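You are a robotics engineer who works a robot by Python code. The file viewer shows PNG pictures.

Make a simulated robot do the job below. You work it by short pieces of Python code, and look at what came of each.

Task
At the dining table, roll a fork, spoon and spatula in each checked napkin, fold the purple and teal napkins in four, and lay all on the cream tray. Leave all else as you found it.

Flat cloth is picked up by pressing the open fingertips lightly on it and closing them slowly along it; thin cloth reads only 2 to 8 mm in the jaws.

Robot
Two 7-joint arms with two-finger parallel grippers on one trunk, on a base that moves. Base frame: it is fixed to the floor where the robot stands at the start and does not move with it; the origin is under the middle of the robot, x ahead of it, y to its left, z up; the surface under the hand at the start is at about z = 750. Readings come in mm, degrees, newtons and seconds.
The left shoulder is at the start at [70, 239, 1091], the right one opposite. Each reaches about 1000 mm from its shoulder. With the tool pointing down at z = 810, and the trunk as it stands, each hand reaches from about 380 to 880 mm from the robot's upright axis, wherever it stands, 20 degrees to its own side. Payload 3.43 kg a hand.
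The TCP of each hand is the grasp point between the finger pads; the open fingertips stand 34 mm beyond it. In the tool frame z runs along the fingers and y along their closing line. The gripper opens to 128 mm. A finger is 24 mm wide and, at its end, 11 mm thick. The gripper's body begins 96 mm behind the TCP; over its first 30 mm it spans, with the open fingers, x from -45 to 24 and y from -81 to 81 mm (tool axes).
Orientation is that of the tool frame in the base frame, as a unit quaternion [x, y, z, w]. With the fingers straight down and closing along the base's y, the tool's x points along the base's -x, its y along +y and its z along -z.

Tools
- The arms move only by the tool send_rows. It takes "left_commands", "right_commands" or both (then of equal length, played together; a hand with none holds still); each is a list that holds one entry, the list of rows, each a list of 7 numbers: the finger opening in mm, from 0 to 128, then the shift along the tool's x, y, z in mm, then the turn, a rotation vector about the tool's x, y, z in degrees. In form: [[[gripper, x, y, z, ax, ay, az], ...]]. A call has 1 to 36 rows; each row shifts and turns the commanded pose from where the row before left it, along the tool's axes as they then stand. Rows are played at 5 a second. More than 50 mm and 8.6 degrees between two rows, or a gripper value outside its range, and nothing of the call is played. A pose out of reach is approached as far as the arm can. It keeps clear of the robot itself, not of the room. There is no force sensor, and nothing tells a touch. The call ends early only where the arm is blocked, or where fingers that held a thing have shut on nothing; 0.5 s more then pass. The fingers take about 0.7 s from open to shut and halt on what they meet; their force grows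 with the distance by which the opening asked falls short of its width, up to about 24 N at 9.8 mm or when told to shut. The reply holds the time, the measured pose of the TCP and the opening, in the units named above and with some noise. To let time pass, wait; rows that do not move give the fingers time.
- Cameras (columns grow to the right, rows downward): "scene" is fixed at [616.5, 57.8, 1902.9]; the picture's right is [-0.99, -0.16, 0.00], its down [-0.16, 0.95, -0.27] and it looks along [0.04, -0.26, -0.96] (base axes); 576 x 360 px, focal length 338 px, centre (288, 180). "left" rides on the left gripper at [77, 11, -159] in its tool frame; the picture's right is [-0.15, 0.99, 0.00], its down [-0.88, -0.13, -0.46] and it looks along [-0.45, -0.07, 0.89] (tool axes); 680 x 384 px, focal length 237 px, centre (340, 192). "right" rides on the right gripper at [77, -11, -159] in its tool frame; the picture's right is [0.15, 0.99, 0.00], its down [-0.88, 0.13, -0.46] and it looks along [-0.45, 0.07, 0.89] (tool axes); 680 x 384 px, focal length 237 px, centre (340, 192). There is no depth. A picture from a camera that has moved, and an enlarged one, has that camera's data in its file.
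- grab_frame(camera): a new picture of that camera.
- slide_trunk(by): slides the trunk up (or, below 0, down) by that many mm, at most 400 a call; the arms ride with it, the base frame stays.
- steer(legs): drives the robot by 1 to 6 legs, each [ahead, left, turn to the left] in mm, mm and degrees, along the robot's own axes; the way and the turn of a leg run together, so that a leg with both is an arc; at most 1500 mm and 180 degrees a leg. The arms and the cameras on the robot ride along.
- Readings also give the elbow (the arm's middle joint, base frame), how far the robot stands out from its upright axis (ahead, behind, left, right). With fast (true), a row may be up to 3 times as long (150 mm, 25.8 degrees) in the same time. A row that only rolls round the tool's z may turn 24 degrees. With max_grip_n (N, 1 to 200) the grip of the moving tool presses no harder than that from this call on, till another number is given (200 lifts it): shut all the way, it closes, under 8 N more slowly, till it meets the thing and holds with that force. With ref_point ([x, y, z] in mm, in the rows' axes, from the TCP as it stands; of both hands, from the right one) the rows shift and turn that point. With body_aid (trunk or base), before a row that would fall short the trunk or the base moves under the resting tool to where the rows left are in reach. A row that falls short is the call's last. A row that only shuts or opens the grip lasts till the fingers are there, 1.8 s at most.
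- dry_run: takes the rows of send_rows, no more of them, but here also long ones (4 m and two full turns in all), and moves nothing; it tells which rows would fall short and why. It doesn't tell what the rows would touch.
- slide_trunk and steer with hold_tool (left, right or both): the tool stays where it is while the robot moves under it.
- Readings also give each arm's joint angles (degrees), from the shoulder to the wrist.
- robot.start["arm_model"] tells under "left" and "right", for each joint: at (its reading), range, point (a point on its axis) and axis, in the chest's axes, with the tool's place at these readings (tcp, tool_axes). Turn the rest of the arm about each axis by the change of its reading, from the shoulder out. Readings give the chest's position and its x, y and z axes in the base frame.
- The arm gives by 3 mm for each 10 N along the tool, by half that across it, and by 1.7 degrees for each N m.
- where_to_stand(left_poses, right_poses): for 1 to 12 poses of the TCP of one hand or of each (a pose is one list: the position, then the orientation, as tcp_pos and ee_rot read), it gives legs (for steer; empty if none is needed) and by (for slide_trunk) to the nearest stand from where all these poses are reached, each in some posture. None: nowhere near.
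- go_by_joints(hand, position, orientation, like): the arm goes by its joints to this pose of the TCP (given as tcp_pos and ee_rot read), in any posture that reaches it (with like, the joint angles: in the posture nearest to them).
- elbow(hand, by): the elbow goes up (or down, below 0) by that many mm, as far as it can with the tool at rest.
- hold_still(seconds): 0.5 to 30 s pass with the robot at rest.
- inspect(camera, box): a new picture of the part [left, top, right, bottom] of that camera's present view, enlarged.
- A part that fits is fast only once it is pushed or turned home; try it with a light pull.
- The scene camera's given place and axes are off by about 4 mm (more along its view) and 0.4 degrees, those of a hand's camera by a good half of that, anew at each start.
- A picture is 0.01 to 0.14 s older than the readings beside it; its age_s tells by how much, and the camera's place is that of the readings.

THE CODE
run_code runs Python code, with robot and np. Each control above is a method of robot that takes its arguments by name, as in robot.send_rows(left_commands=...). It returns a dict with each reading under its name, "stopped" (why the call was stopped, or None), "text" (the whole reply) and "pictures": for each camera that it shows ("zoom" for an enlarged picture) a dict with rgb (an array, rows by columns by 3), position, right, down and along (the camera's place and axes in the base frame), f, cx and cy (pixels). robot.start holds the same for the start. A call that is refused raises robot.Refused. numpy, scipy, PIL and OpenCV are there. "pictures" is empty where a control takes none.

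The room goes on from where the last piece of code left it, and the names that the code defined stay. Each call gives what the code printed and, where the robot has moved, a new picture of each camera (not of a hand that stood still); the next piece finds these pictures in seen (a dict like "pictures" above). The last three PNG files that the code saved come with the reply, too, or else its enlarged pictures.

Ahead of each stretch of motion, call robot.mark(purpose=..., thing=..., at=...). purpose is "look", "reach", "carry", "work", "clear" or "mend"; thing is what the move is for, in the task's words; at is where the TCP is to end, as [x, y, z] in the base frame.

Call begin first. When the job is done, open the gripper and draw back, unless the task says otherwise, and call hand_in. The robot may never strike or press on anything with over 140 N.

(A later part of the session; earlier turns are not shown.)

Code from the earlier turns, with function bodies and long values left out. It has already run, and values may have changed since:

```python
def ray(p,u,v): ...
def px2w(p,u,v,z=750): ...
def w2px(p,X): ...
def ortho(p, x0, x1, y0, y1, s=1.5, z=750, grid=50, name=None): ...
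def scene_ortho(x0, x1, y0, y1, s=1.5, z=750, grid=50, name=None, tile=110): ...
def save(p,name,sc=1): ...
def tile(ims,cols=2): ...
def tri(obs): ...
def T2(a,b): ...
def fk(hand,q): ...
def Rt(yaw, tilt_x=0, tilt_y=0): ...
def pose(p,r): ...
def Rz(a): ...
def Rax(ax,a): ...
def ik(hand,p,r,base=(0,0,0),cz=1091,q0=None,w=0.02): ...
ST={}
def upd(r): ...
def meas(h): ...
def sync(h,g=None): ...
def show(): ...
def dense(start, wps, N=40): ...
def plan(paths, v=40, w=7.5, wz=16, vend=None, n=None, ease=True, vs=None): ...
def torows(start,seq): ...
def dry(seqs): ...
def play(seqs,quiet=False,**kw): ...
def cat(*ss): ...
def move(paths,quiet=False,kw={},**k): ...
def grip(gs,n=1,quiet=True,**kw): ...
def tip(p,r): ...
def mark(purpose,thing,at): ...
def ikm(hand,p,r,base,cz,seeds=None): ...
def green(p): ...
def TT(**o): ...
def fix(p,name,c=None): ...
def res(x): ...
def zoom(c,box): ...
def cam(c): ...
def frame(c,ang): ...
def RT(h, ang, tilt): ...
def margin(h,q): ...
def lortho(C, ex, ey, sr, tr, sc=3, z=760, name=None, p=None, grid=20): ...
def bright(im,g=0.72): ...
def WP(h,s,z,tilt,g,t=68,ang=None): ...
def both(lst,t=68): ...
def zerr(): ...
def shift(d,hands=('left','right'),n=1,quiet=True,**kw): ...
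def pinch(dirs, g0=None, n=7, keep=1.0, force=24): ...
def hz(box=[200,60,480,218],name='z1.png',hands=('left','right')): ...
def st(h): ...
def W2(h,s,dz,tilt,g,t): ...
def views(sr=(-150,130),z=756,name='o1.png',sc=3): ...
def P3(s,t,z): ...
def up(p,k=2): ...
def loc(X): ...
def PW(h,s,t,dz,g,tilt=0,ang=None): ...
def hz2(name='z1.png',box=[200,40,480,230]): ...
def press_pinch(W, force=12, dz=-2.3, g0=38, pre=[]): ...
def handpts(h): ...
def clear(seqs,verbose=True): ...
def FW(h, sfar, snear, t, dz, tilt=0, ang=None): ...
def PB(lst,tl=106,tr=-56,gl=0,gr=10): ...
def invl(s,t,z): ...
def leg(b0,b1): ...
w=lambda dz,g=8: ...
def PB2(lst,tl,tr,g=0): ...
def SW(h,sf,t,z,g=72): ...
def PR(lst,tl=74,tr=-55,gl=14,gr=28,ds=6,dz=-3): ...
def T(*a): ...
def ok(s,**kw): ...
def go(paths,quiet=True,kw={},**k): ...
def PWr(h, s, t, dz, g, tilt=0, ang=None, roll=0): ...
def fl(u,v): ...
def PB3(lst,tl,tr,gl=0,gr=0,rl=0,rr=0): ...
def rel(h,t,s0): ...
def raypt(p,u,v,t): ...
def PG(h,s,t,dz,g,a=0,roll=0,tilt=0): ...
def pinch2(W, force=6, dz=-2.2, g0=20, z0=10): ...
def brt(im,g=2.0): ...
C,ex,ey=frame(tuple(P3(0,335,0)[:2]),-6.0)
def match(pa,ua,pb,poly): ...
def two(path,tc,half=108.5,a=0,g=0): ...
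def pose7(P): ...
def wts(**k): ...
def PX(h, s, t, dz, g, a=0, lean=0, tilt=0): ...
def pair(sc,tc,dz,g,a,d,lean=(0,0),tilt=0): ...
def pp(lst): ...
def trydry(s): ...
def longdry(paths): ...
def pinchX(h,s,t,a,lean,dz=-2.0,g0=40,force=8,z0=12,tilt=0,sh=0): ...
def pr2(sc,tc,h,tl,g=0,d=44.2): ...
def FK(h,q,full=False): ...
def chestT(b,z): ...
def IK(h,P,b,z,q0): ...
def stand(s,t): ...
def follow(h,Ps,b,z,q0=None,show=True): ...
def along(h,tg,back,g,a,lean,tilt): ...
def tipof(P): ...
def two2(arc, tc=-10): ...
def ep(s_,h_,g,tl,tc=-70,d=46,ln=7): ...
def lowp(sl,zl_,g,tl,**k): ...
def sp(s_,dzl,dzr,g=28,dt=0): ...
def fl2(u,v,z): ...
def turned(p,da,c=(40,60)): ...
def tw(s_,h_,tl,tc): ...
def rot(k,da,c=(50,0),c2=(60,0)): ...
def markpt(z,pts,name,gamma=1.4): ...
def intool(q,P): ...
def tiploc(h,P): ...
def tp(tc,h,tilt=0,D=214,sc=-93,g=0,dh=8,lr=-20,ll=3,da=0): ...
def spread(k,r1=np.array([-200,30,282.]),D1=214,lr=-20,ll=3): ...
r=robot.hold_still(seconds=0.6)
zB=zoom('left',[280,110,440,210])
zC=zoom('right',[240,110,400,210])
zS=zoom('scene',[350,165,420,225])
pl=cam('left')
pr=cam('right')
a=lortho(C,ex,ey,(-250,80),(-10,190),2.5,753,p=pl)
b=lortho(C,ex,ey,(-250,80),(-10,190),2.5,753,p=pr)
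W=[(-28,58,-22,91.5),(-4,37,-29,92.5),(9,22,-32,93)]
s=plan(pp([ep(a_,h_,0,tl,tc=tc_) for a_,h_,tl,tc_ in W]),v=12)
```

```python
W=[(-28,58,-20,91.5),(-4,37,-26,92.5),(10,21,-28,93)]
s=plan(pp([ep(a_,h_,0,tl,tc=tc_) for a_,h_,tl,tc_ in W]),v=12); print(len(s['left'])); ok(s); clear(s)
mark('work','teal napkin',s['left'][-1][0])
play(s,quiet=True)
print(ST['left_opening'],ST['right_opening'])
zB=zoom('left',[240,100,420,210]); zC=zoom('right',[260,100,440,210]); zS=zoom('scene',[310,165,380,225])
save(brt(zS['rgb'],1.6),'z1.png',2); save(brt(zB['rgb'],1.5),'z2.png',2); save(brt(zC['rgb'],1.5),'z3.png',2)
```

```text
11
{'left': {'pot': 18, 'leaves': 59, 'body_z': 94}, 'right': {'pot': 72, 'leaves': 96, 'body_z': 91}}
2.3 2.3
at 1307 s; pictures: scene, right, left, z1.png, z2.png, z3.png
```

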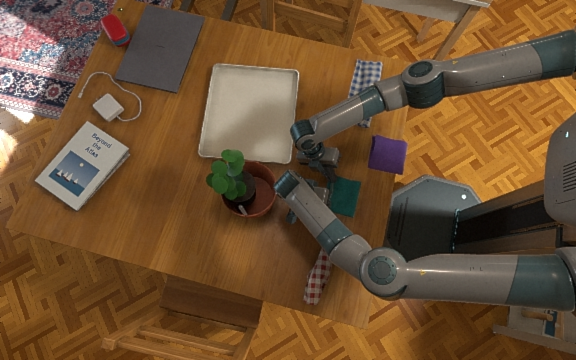

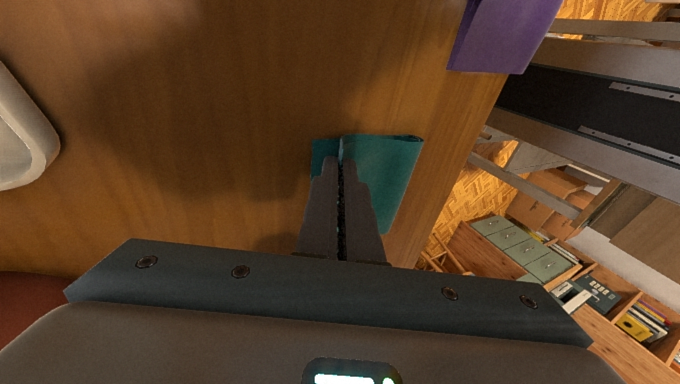

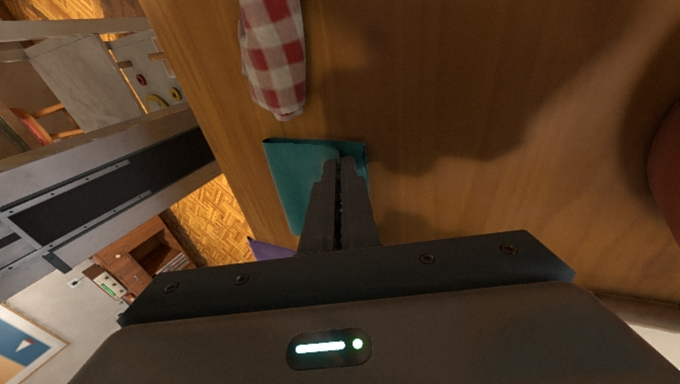

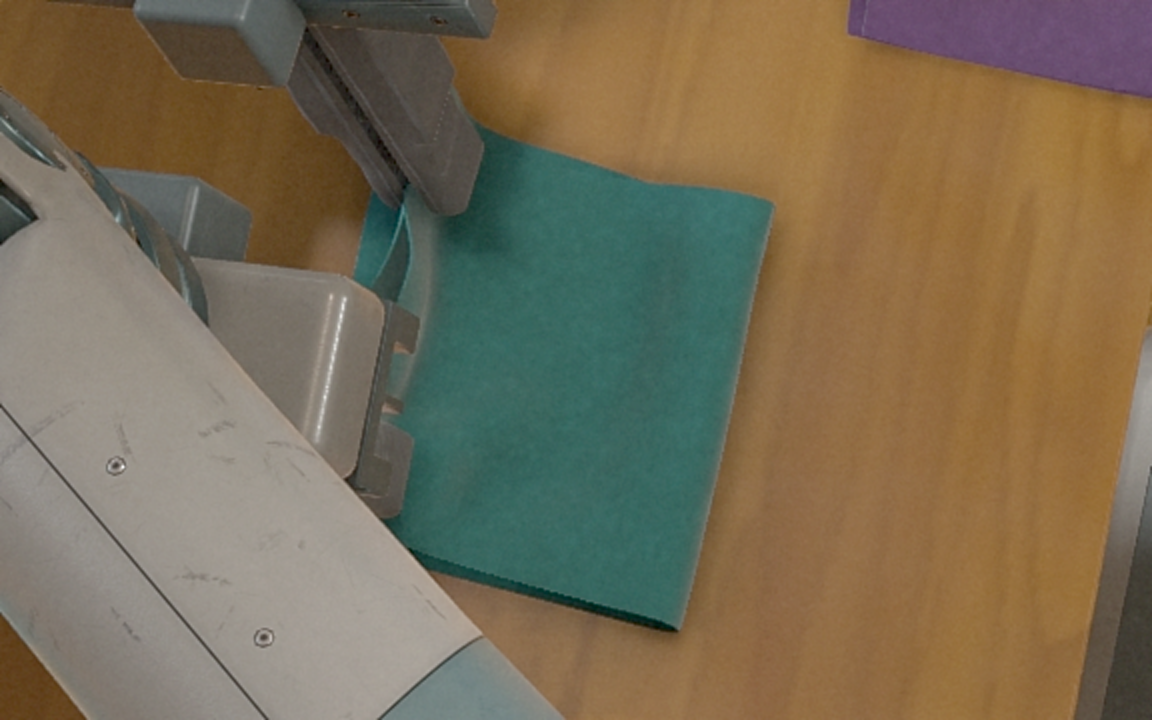

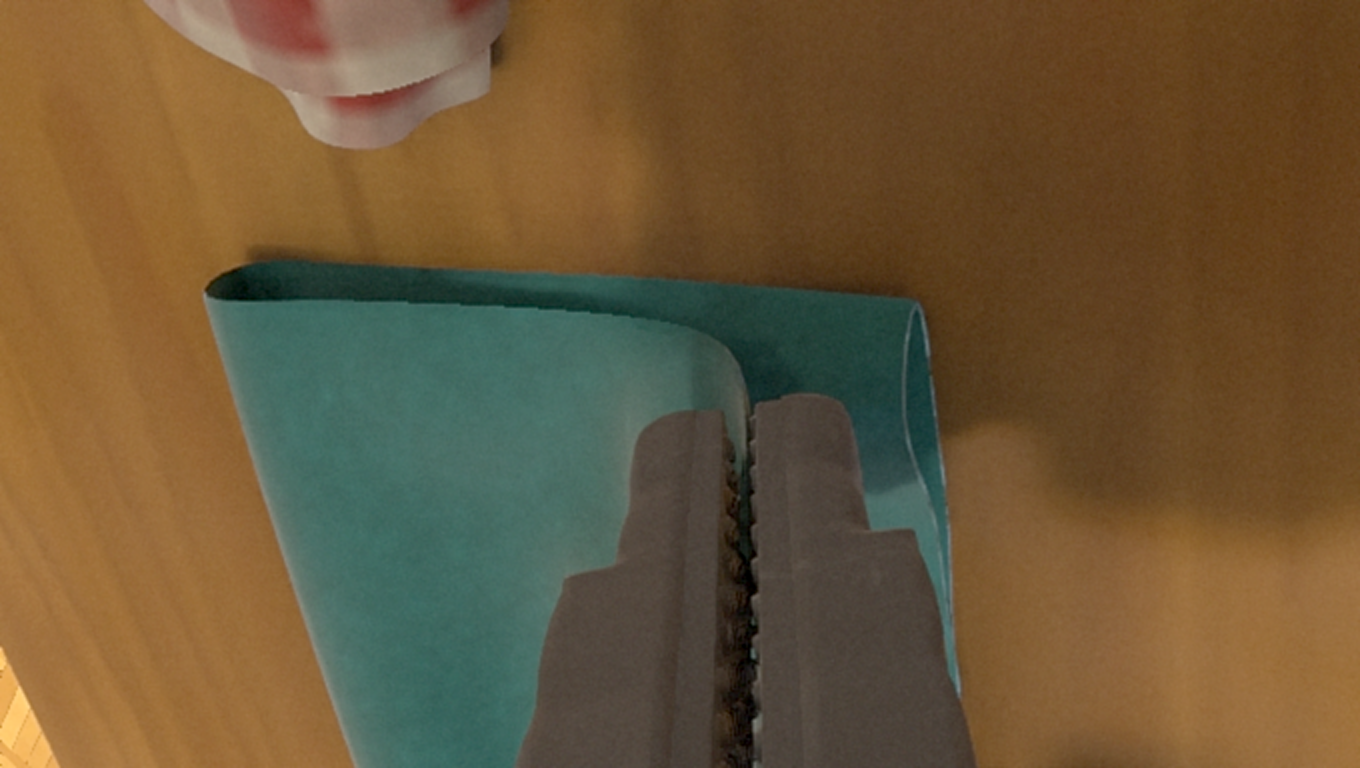

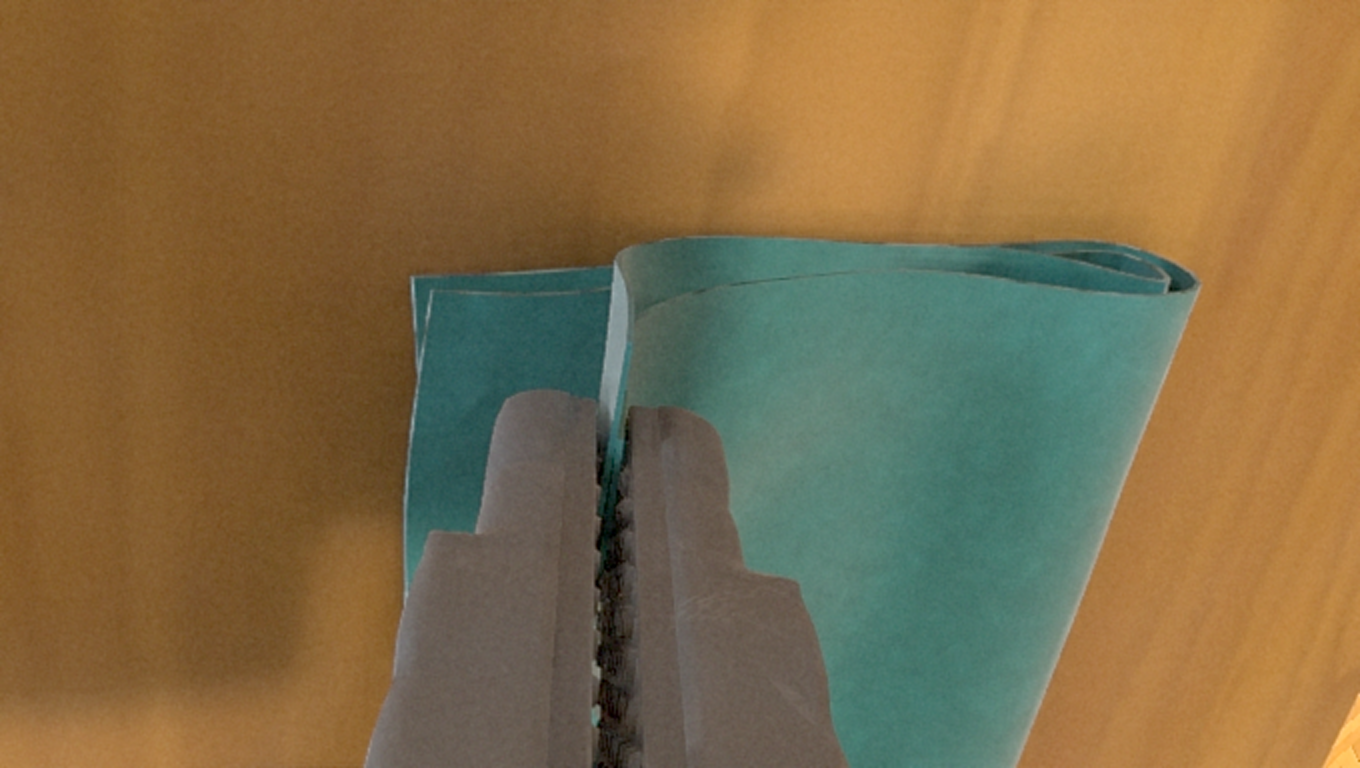

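```python
T((zB,207/2,295/2),(zS,679/2,630/2)); T((zC,1198/2,285/2),(zS,774/2,205/2))
print(loc(px2w(zB,920/2,298/2,752)),loc(px2w(zC,411/2,277/2,751)))
```

```text
[-88.  156.2   9.7] [2.4 2.4]
[-88.6  29.1  12.6] [0.3 0.3]
[ 27.1 156.2   2. ] [29.7 27.5  1. ]
at 1307 s; pictures: none, as the robot has not moved
```

```python
s=cat(plan(pp([ep(6,19,0,-28,tc=93)]),n=1),plan(pp([ep(6,19,20,-28,tc=93)]),n=3),plan(pp([ep(17,42,24,-23,tc=93),ep(0,80,28,-8,tc=93,d=50)]),vs=[12,24])); ok(s); c=clear(s); assert c['left']['pot']>14
mark('clear','teal napkin',s['left'][-1][0])
play(s,quiet=True)
print(ST['left_opening'],ST['right_opening'])
pl=cam('left'); pr=cam('right')
a=lortho(C,ex,ey,(-150,80),(-10,190),3,755,p=pl); b=lortho(C,ex,ey,(-150,80),(-10,190),3,755,p=pr)
save(tile([a,b]),'o1.png'); hz2('z1.png',[220,60,460,210])
```

```text
{'left': {'pot': 19, 'leaves': 61, 'body_z': 92}, 'right': {'pot': 72, 'leaves': 97, 'body_z': 89}}
27.7 27.1
at 1310 s; pictures: scene, right, left, o1.png, z1.png
```

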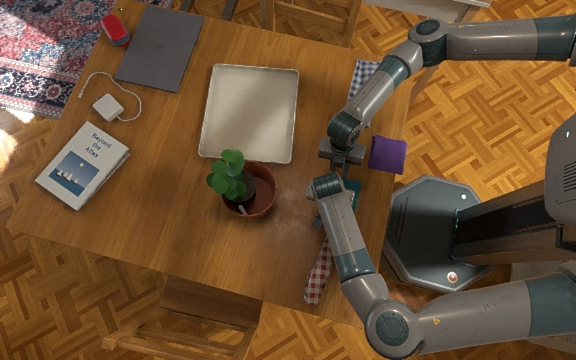

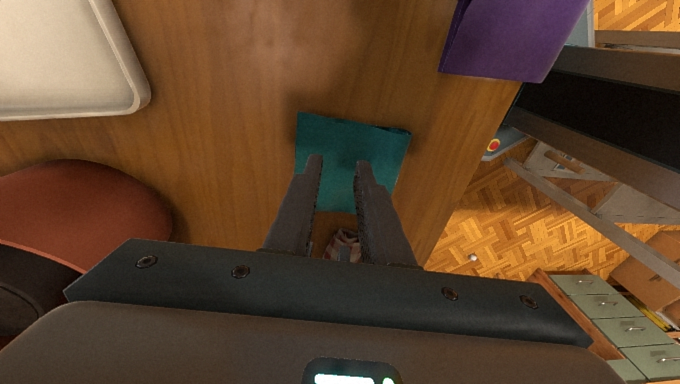

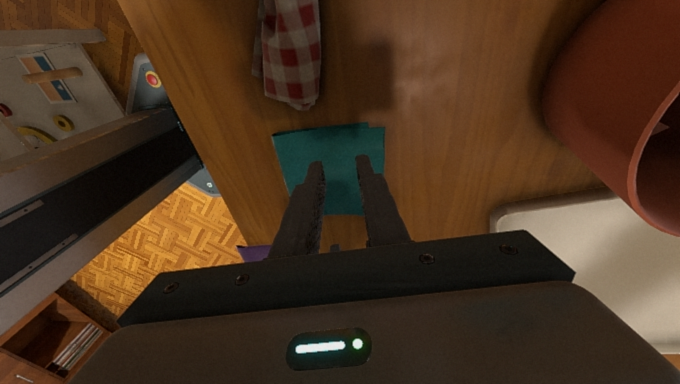

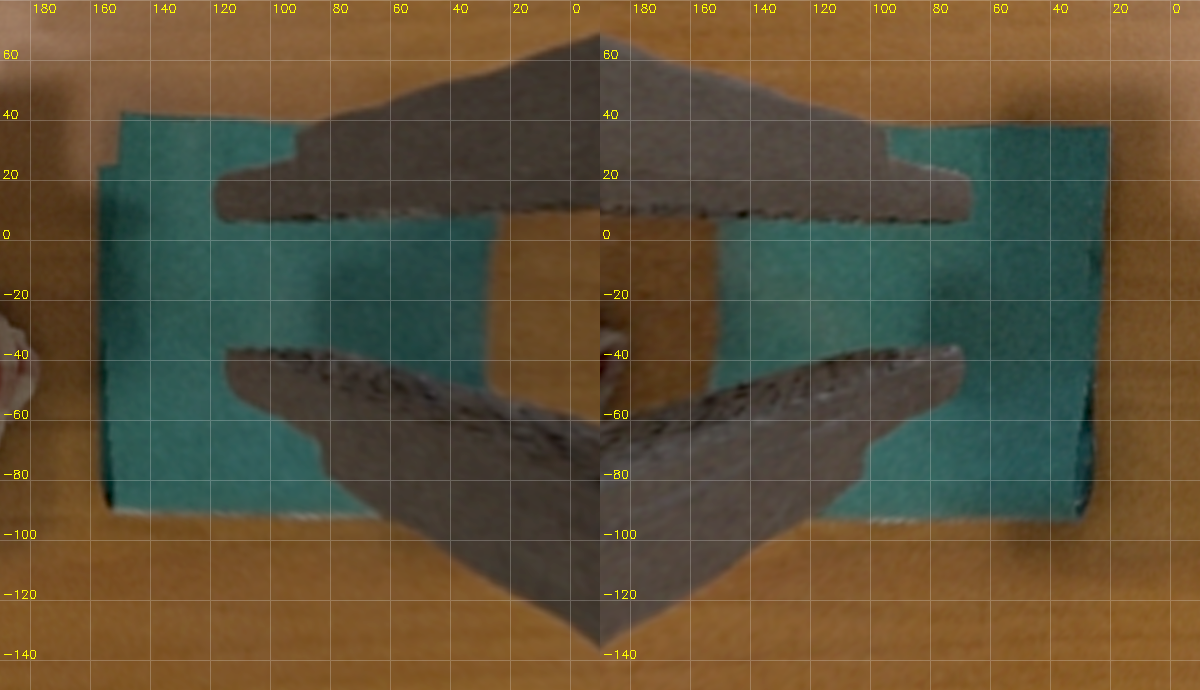

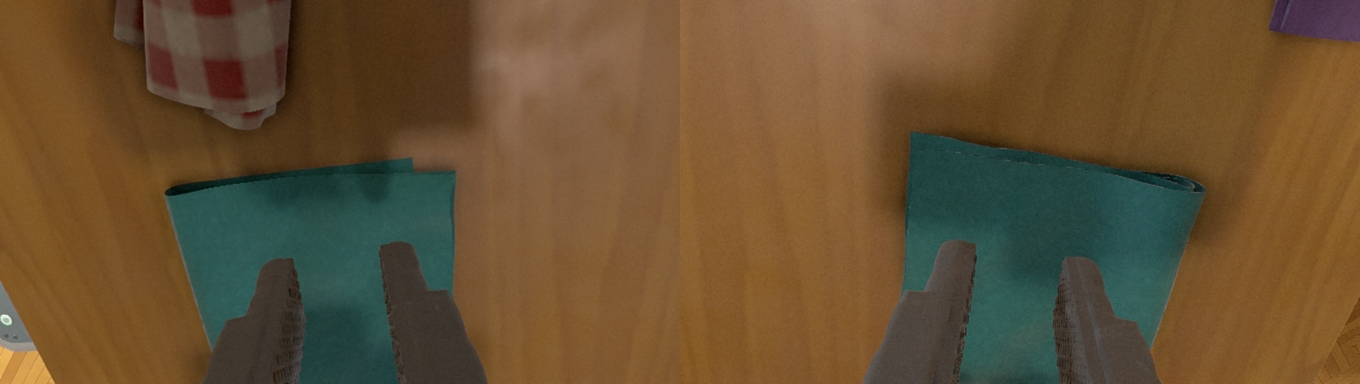

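```python
s=plan(pp([ep(-38,50,28,4,tc=88,d=44,ln=9),ep(-59,24,28,10,tc=86,d=40,ln=10)]),vs=[22,12]); ok(s)
mark('reach','teal napkin',s['left'][-1][0])
play(s,quiet=True); print(zerr())
zB=zoom('left',[260,110,480,230]); zC=zoom('right',[200,110,420,230]); zS=zoom('scene',[310,165,380,225])
save(brt(zS['rgb'],1.6),'z1.png',2); save(brt(zB['rgb'],1.5),'z2.png',2); save(brt(zC['rgb'],1.5),'z3.png',2)
```

```text
{'left': (np.float64(775.3), np.float64(0.8)), 'right': (np.float64(771.9), np.float64(0.7))}
at 1312 s; pictures: scene, right, left, z1.png, z2.png, z3.png
```

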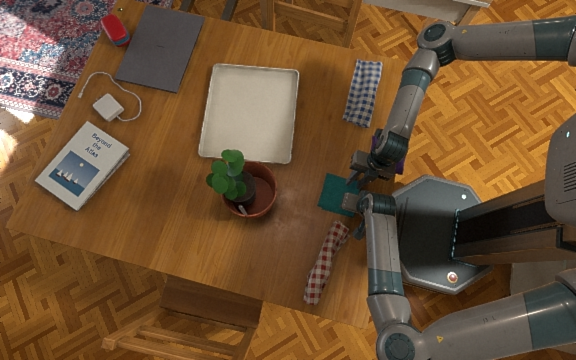

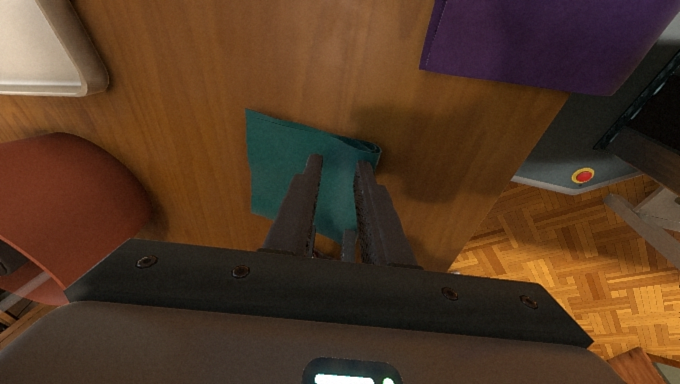

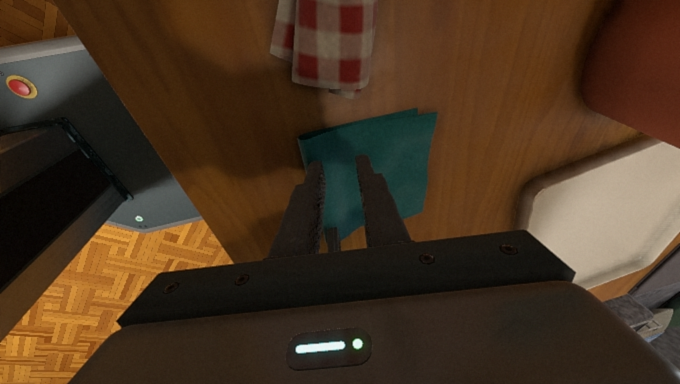

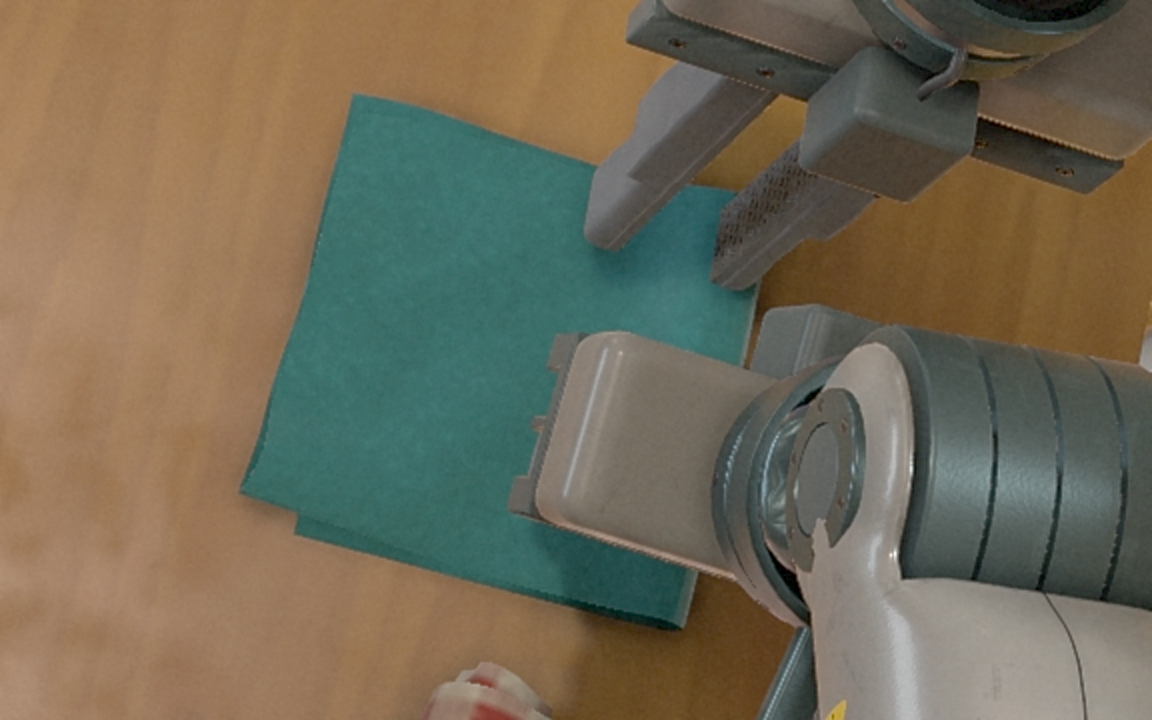

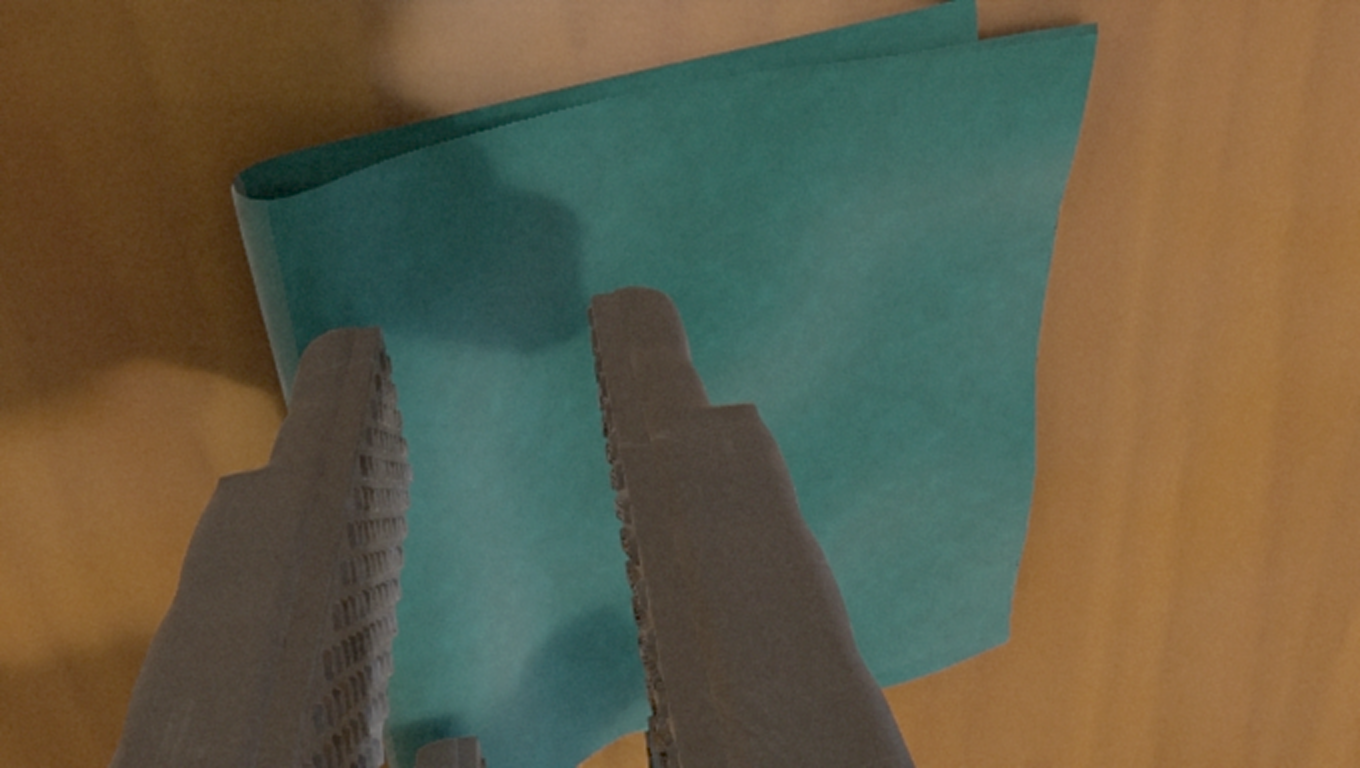

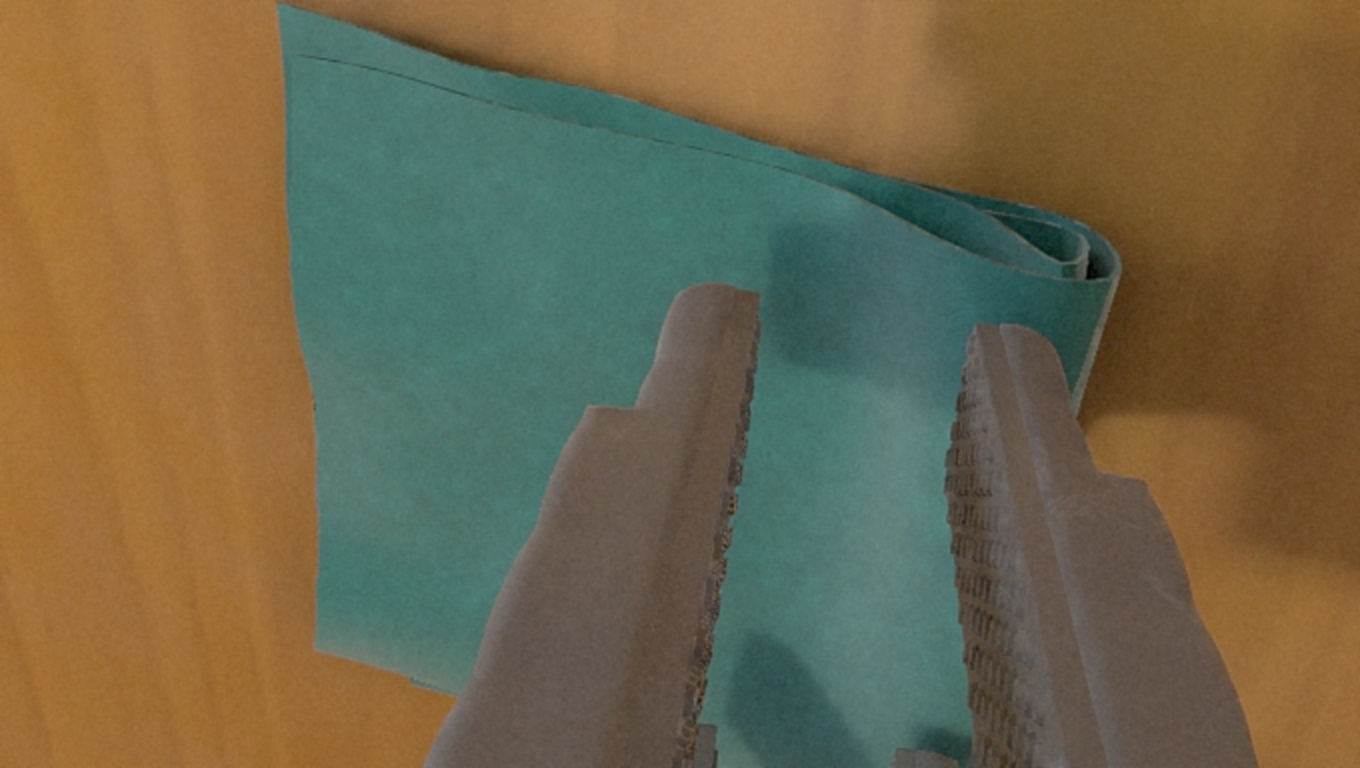

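```python
s=plan(pp([ep(-59,14.5,28,10,tc=86,d=40,ln=10),ep(-75,14.5,28,10,tc=88,d=40,ln=10)]),vs=[5,4]); ok(s)
mark('work','teal napkin',s['left'][-1][0])
play(s,quiet=True); print(zerr())
zB=zoom('left',[260,100,500,230]); zC=zoom('right',[180,100,420,230]); zS=zoom('scene',[310,165,380,225])
save(brt(zS['rgb'],1.6),'z1.png',2); save(brt(zB['rgb'],1.5),'z2.png',2); save(brt(zC['rgb'],1.5),'z3.png',2)
```

```text
{'left': (np.float64(766.3), np.float64(1.3)), 'right': (np.float64(762.8), np.float64(1.1))}
at 1314 s; pictures: scene, right, left, z1.png, z2.png, z3.png
```

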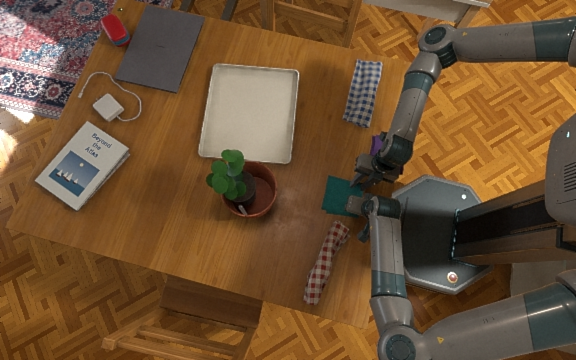

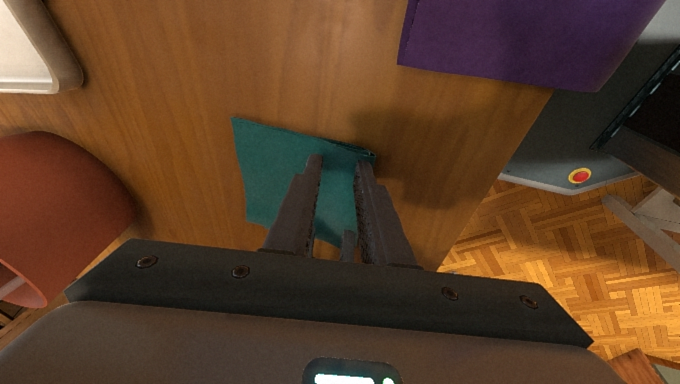

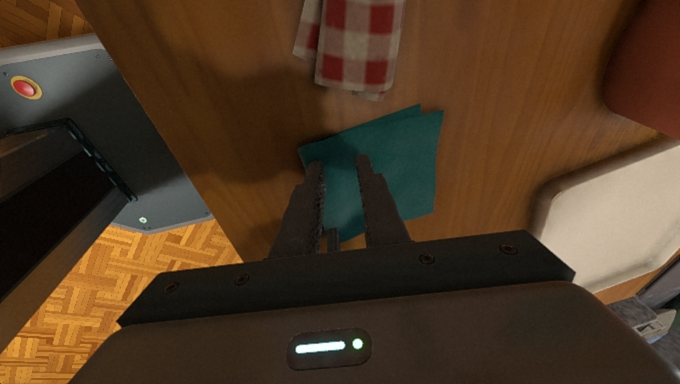

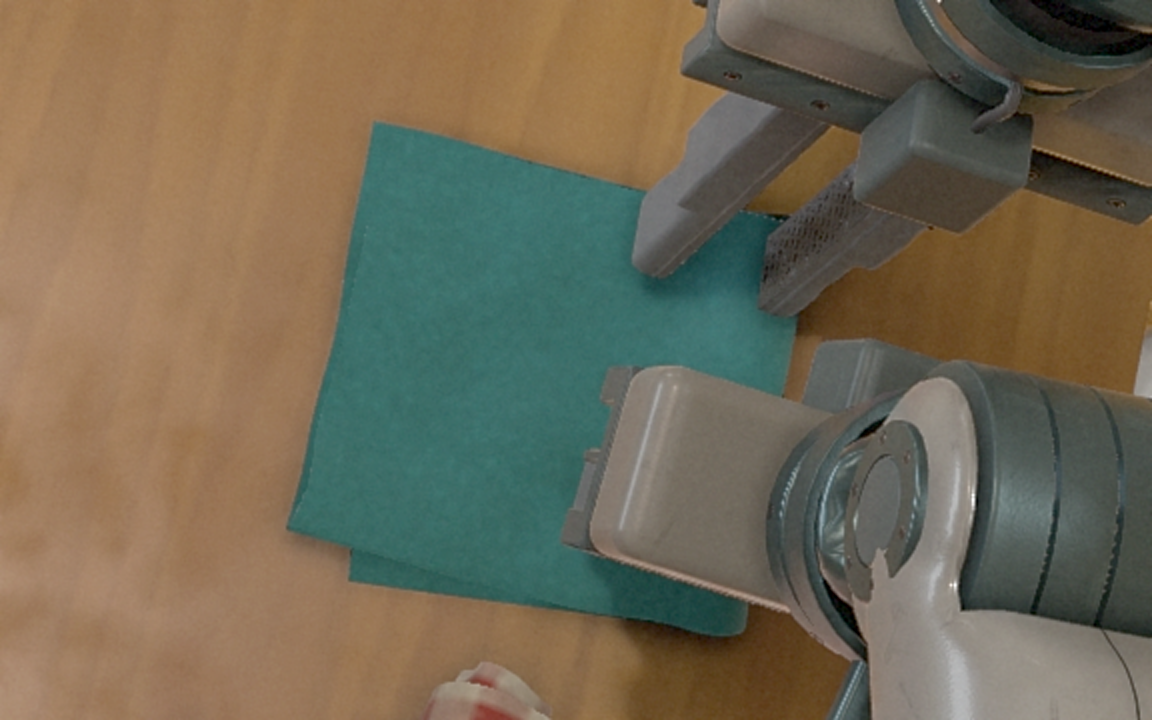

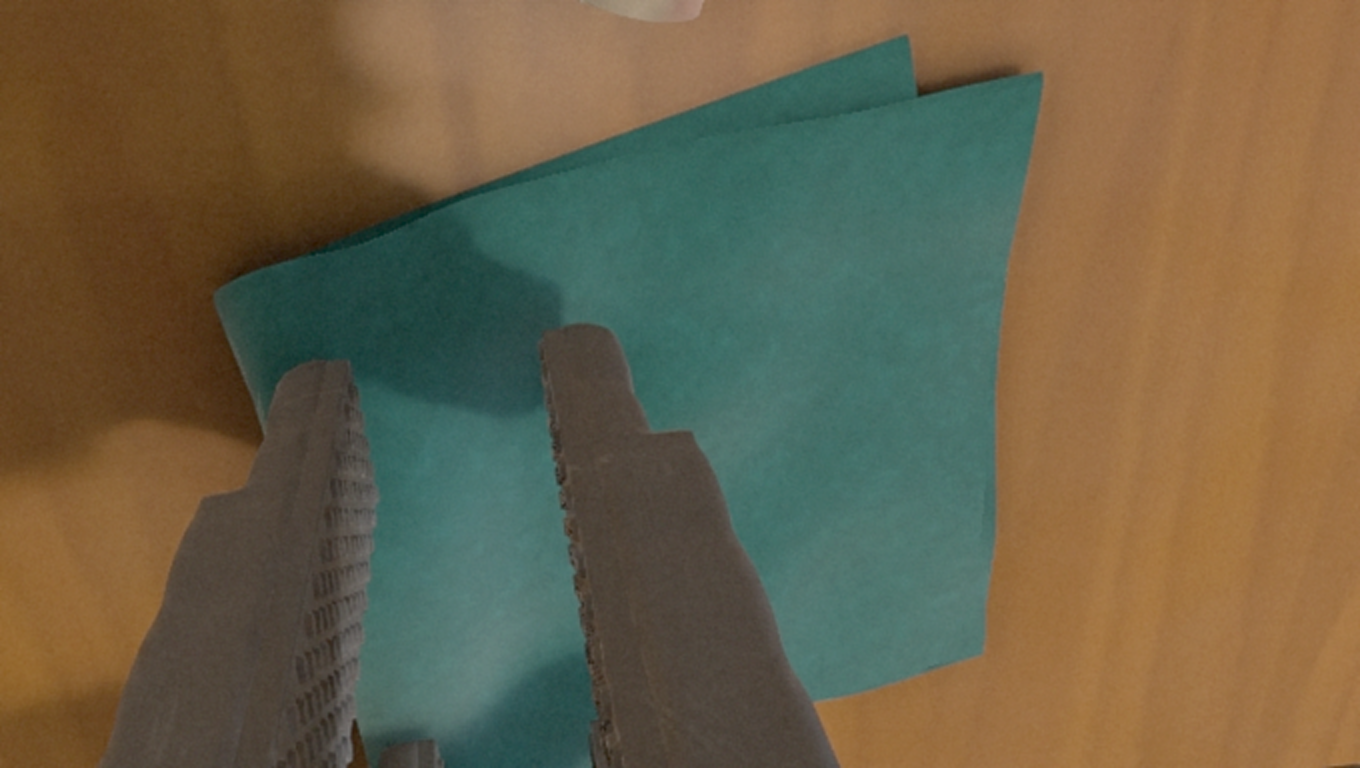

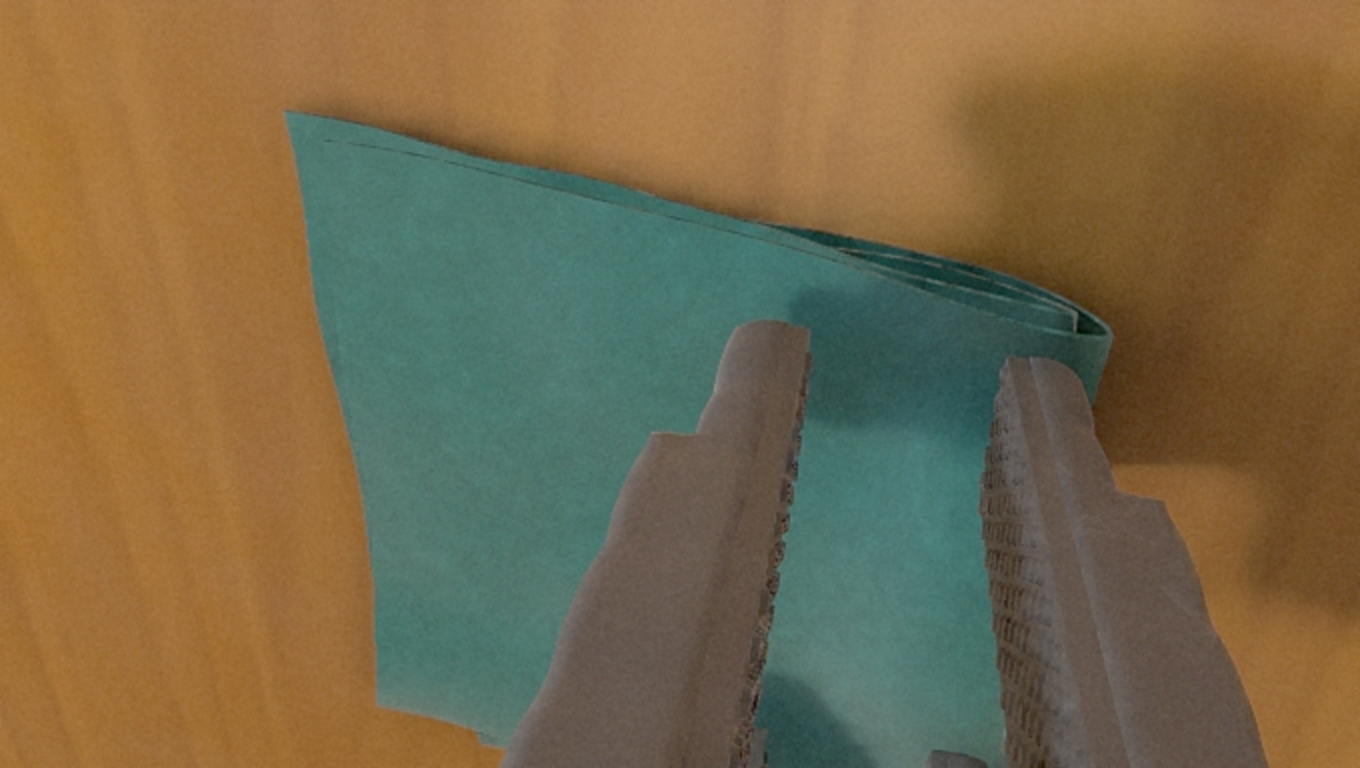

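```python
print('top far-left'); T((zB,1042/2,72/2),(zS,286/2,529/2))
print('low far-left'); T((zB,907/2,36/2),(zS,349/2,581/2))
print('far-right'); T((zC,286/2,111/2),(zS,374/2,122/2))
print('crease left'); T((zB,215/2,295/2),(zS,744/2,628/2))
print('crease right',loc(px2w(zC,1112/2,333/2,758)))
z_=zoom('right',[222,105,282,150]); save(brt(z_['rgb'],1.6),'z3.png',2)
z_=zoom('right',[320,130,390,175]); save(brt(z_['rgb'],1.8),'z2.png',2)
```

```text
top far-left
[ 25.8 158.1   7.2] [1. 1.]
low far-left
[  4.6 167.3   4.7] [1.2 1.2]
far-right
[30.3 30.2 -2.3] [0.9 0.9]
crease left
[-104.9  154.5   15.6] [0.6 0.6]
crease right [-103.4   29.8    8. ]
at 1314 s; pictures: z3.png, z2.png
```

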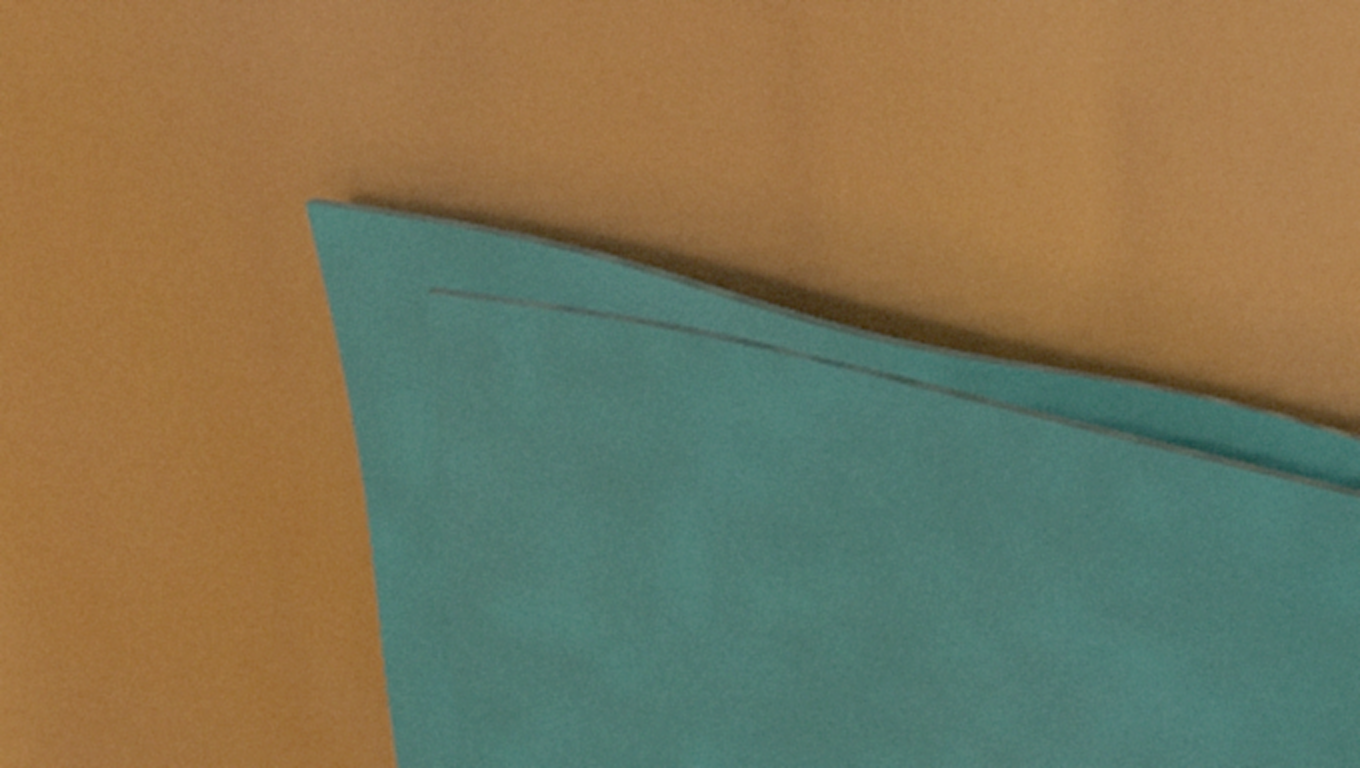

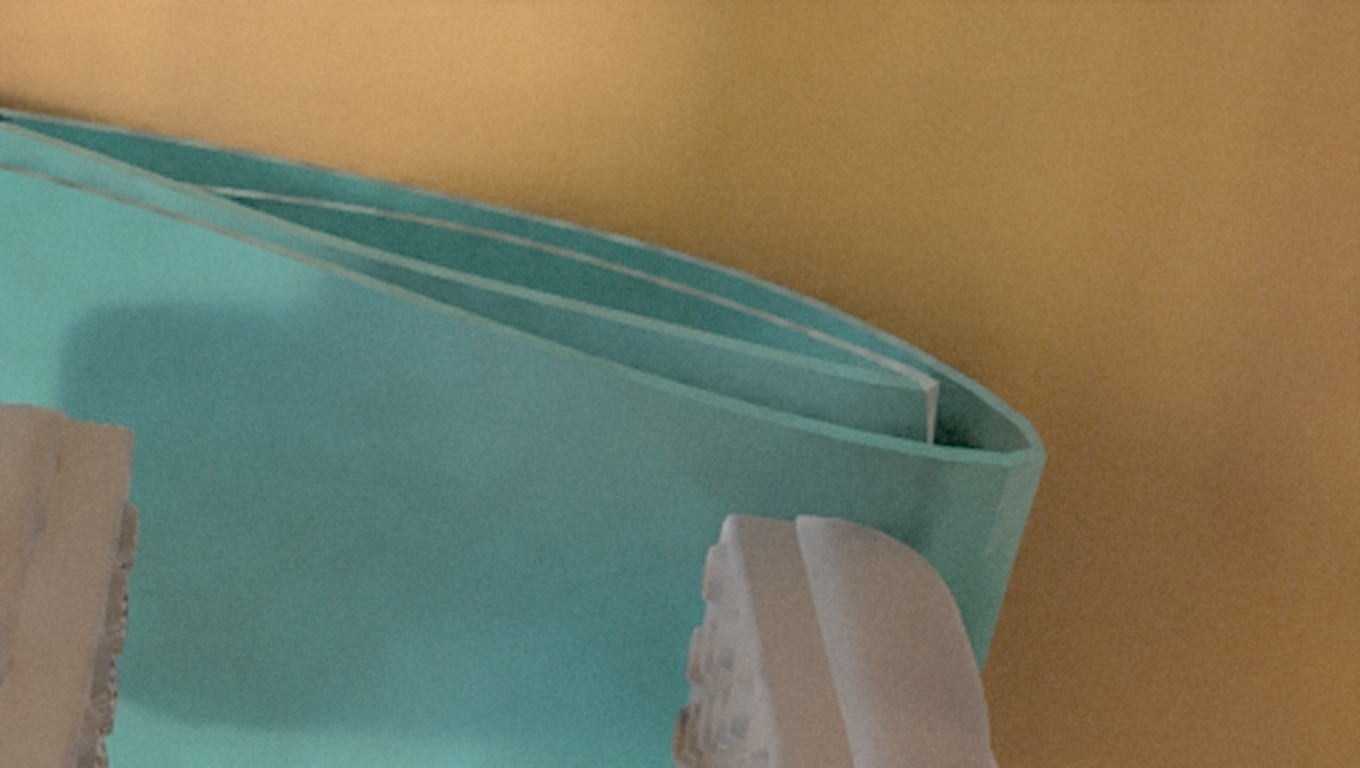

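```python
for (u,v) in [(485,662),(430,712),(550,718),(455,682)]: print(loc(px2w(zS,u/2,v/2,765)),loc(px2w(zS,u/2,v/2,752)))
for (u,v) in [(352,548),(420,570),(500,596),(349,581),(450,594),(560,607)]: print(loc(px2w(zS,u/2,v/2,756)))
z_=zoom('left',[290,50,460,190])
a=lortho(C,ex,ey,(-130,50),(110,220),5,756,p=z_,grid=10); b=lortho(C,ex,ey,(-130,50),(110,220),5,756,grid=10)
save(tile([a,b]),'o1.png')
```

```text
[-36.9 183.   15. ] [-38.2 180.5   2. ]
[-25.2 200.9  15. ] [-26.3 198.6   2. ]
[-58.1 193.6  15. ] [-59.7 191.3   2. ]
[-30.  190.7  15. ] [-31.3 188.4   2. ]
[  6.4 159.2   6. ]
[-13.9 160.3   6. ]
[-37.7 161.6   6. ]
[  5.  168.8   6. ]
[-23.8 164.8   6. ]
[-55.  160.2   6. ]
at 1314 s; pictures: o1.png
```

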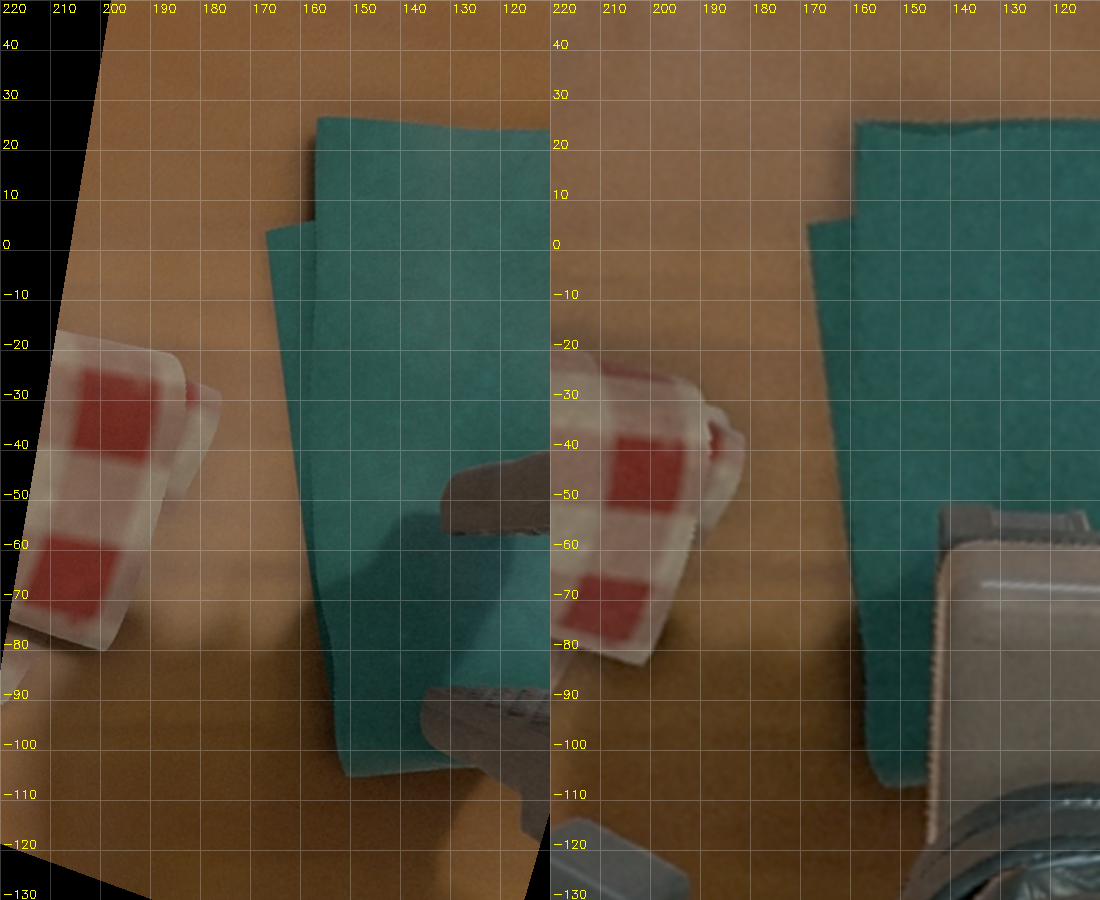

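```python
L1=PX('left',-70,132,36,22,0,9,8); R1=PX('right',-75,52,34,28,0,11,11)
L2=PX('left',-25,165,36,6,0,4,2); R2=PX('right',-66,100,34,28,0,22,13)
L3=PX('left',-6,172.5,14,0,0,1,0); R3=PX('right',-59,141,30,28,0,30,15)
s=plan({'left':[L1,L2,L3],'right':[R1,R2,R3]},vs=[14,20,14]); print(len(s['left'])); ok(s); c=clear(s); assert c['left']['pot']>20
mark('mend','teal napkin',s['left'][-1][0])
play(s,quiet=True,max_grip_n=20); print(zerr(),ST['left_opening'])
zB=zoom('left',[220,100,420,220]); zC=zoom('right',[220,100,420,220]); zS=zoom('scene',[310,165,380,225])
save(brt(zS['rgb'],1.6),'z1.png',2); save(brt(zB['rgb'],1.5),'z2.png',2); save(brt(zC['rgb'],1.5),'z3.png',2)
```

```text
9
{'left': {'pot': 100, 'leaves': 180, 'body_z': 132}, 'right': {'pot': 203, 'leaves': 277, 'body_z': 103}}
{'left': (np.float64(767.4), np.float64(1.9)), 'right': (np.float64(774.4), np.float64(1.8))} 0.0
at 1316 s; pictures: scene, right, left, z1.png, z2.png, z3.png
```

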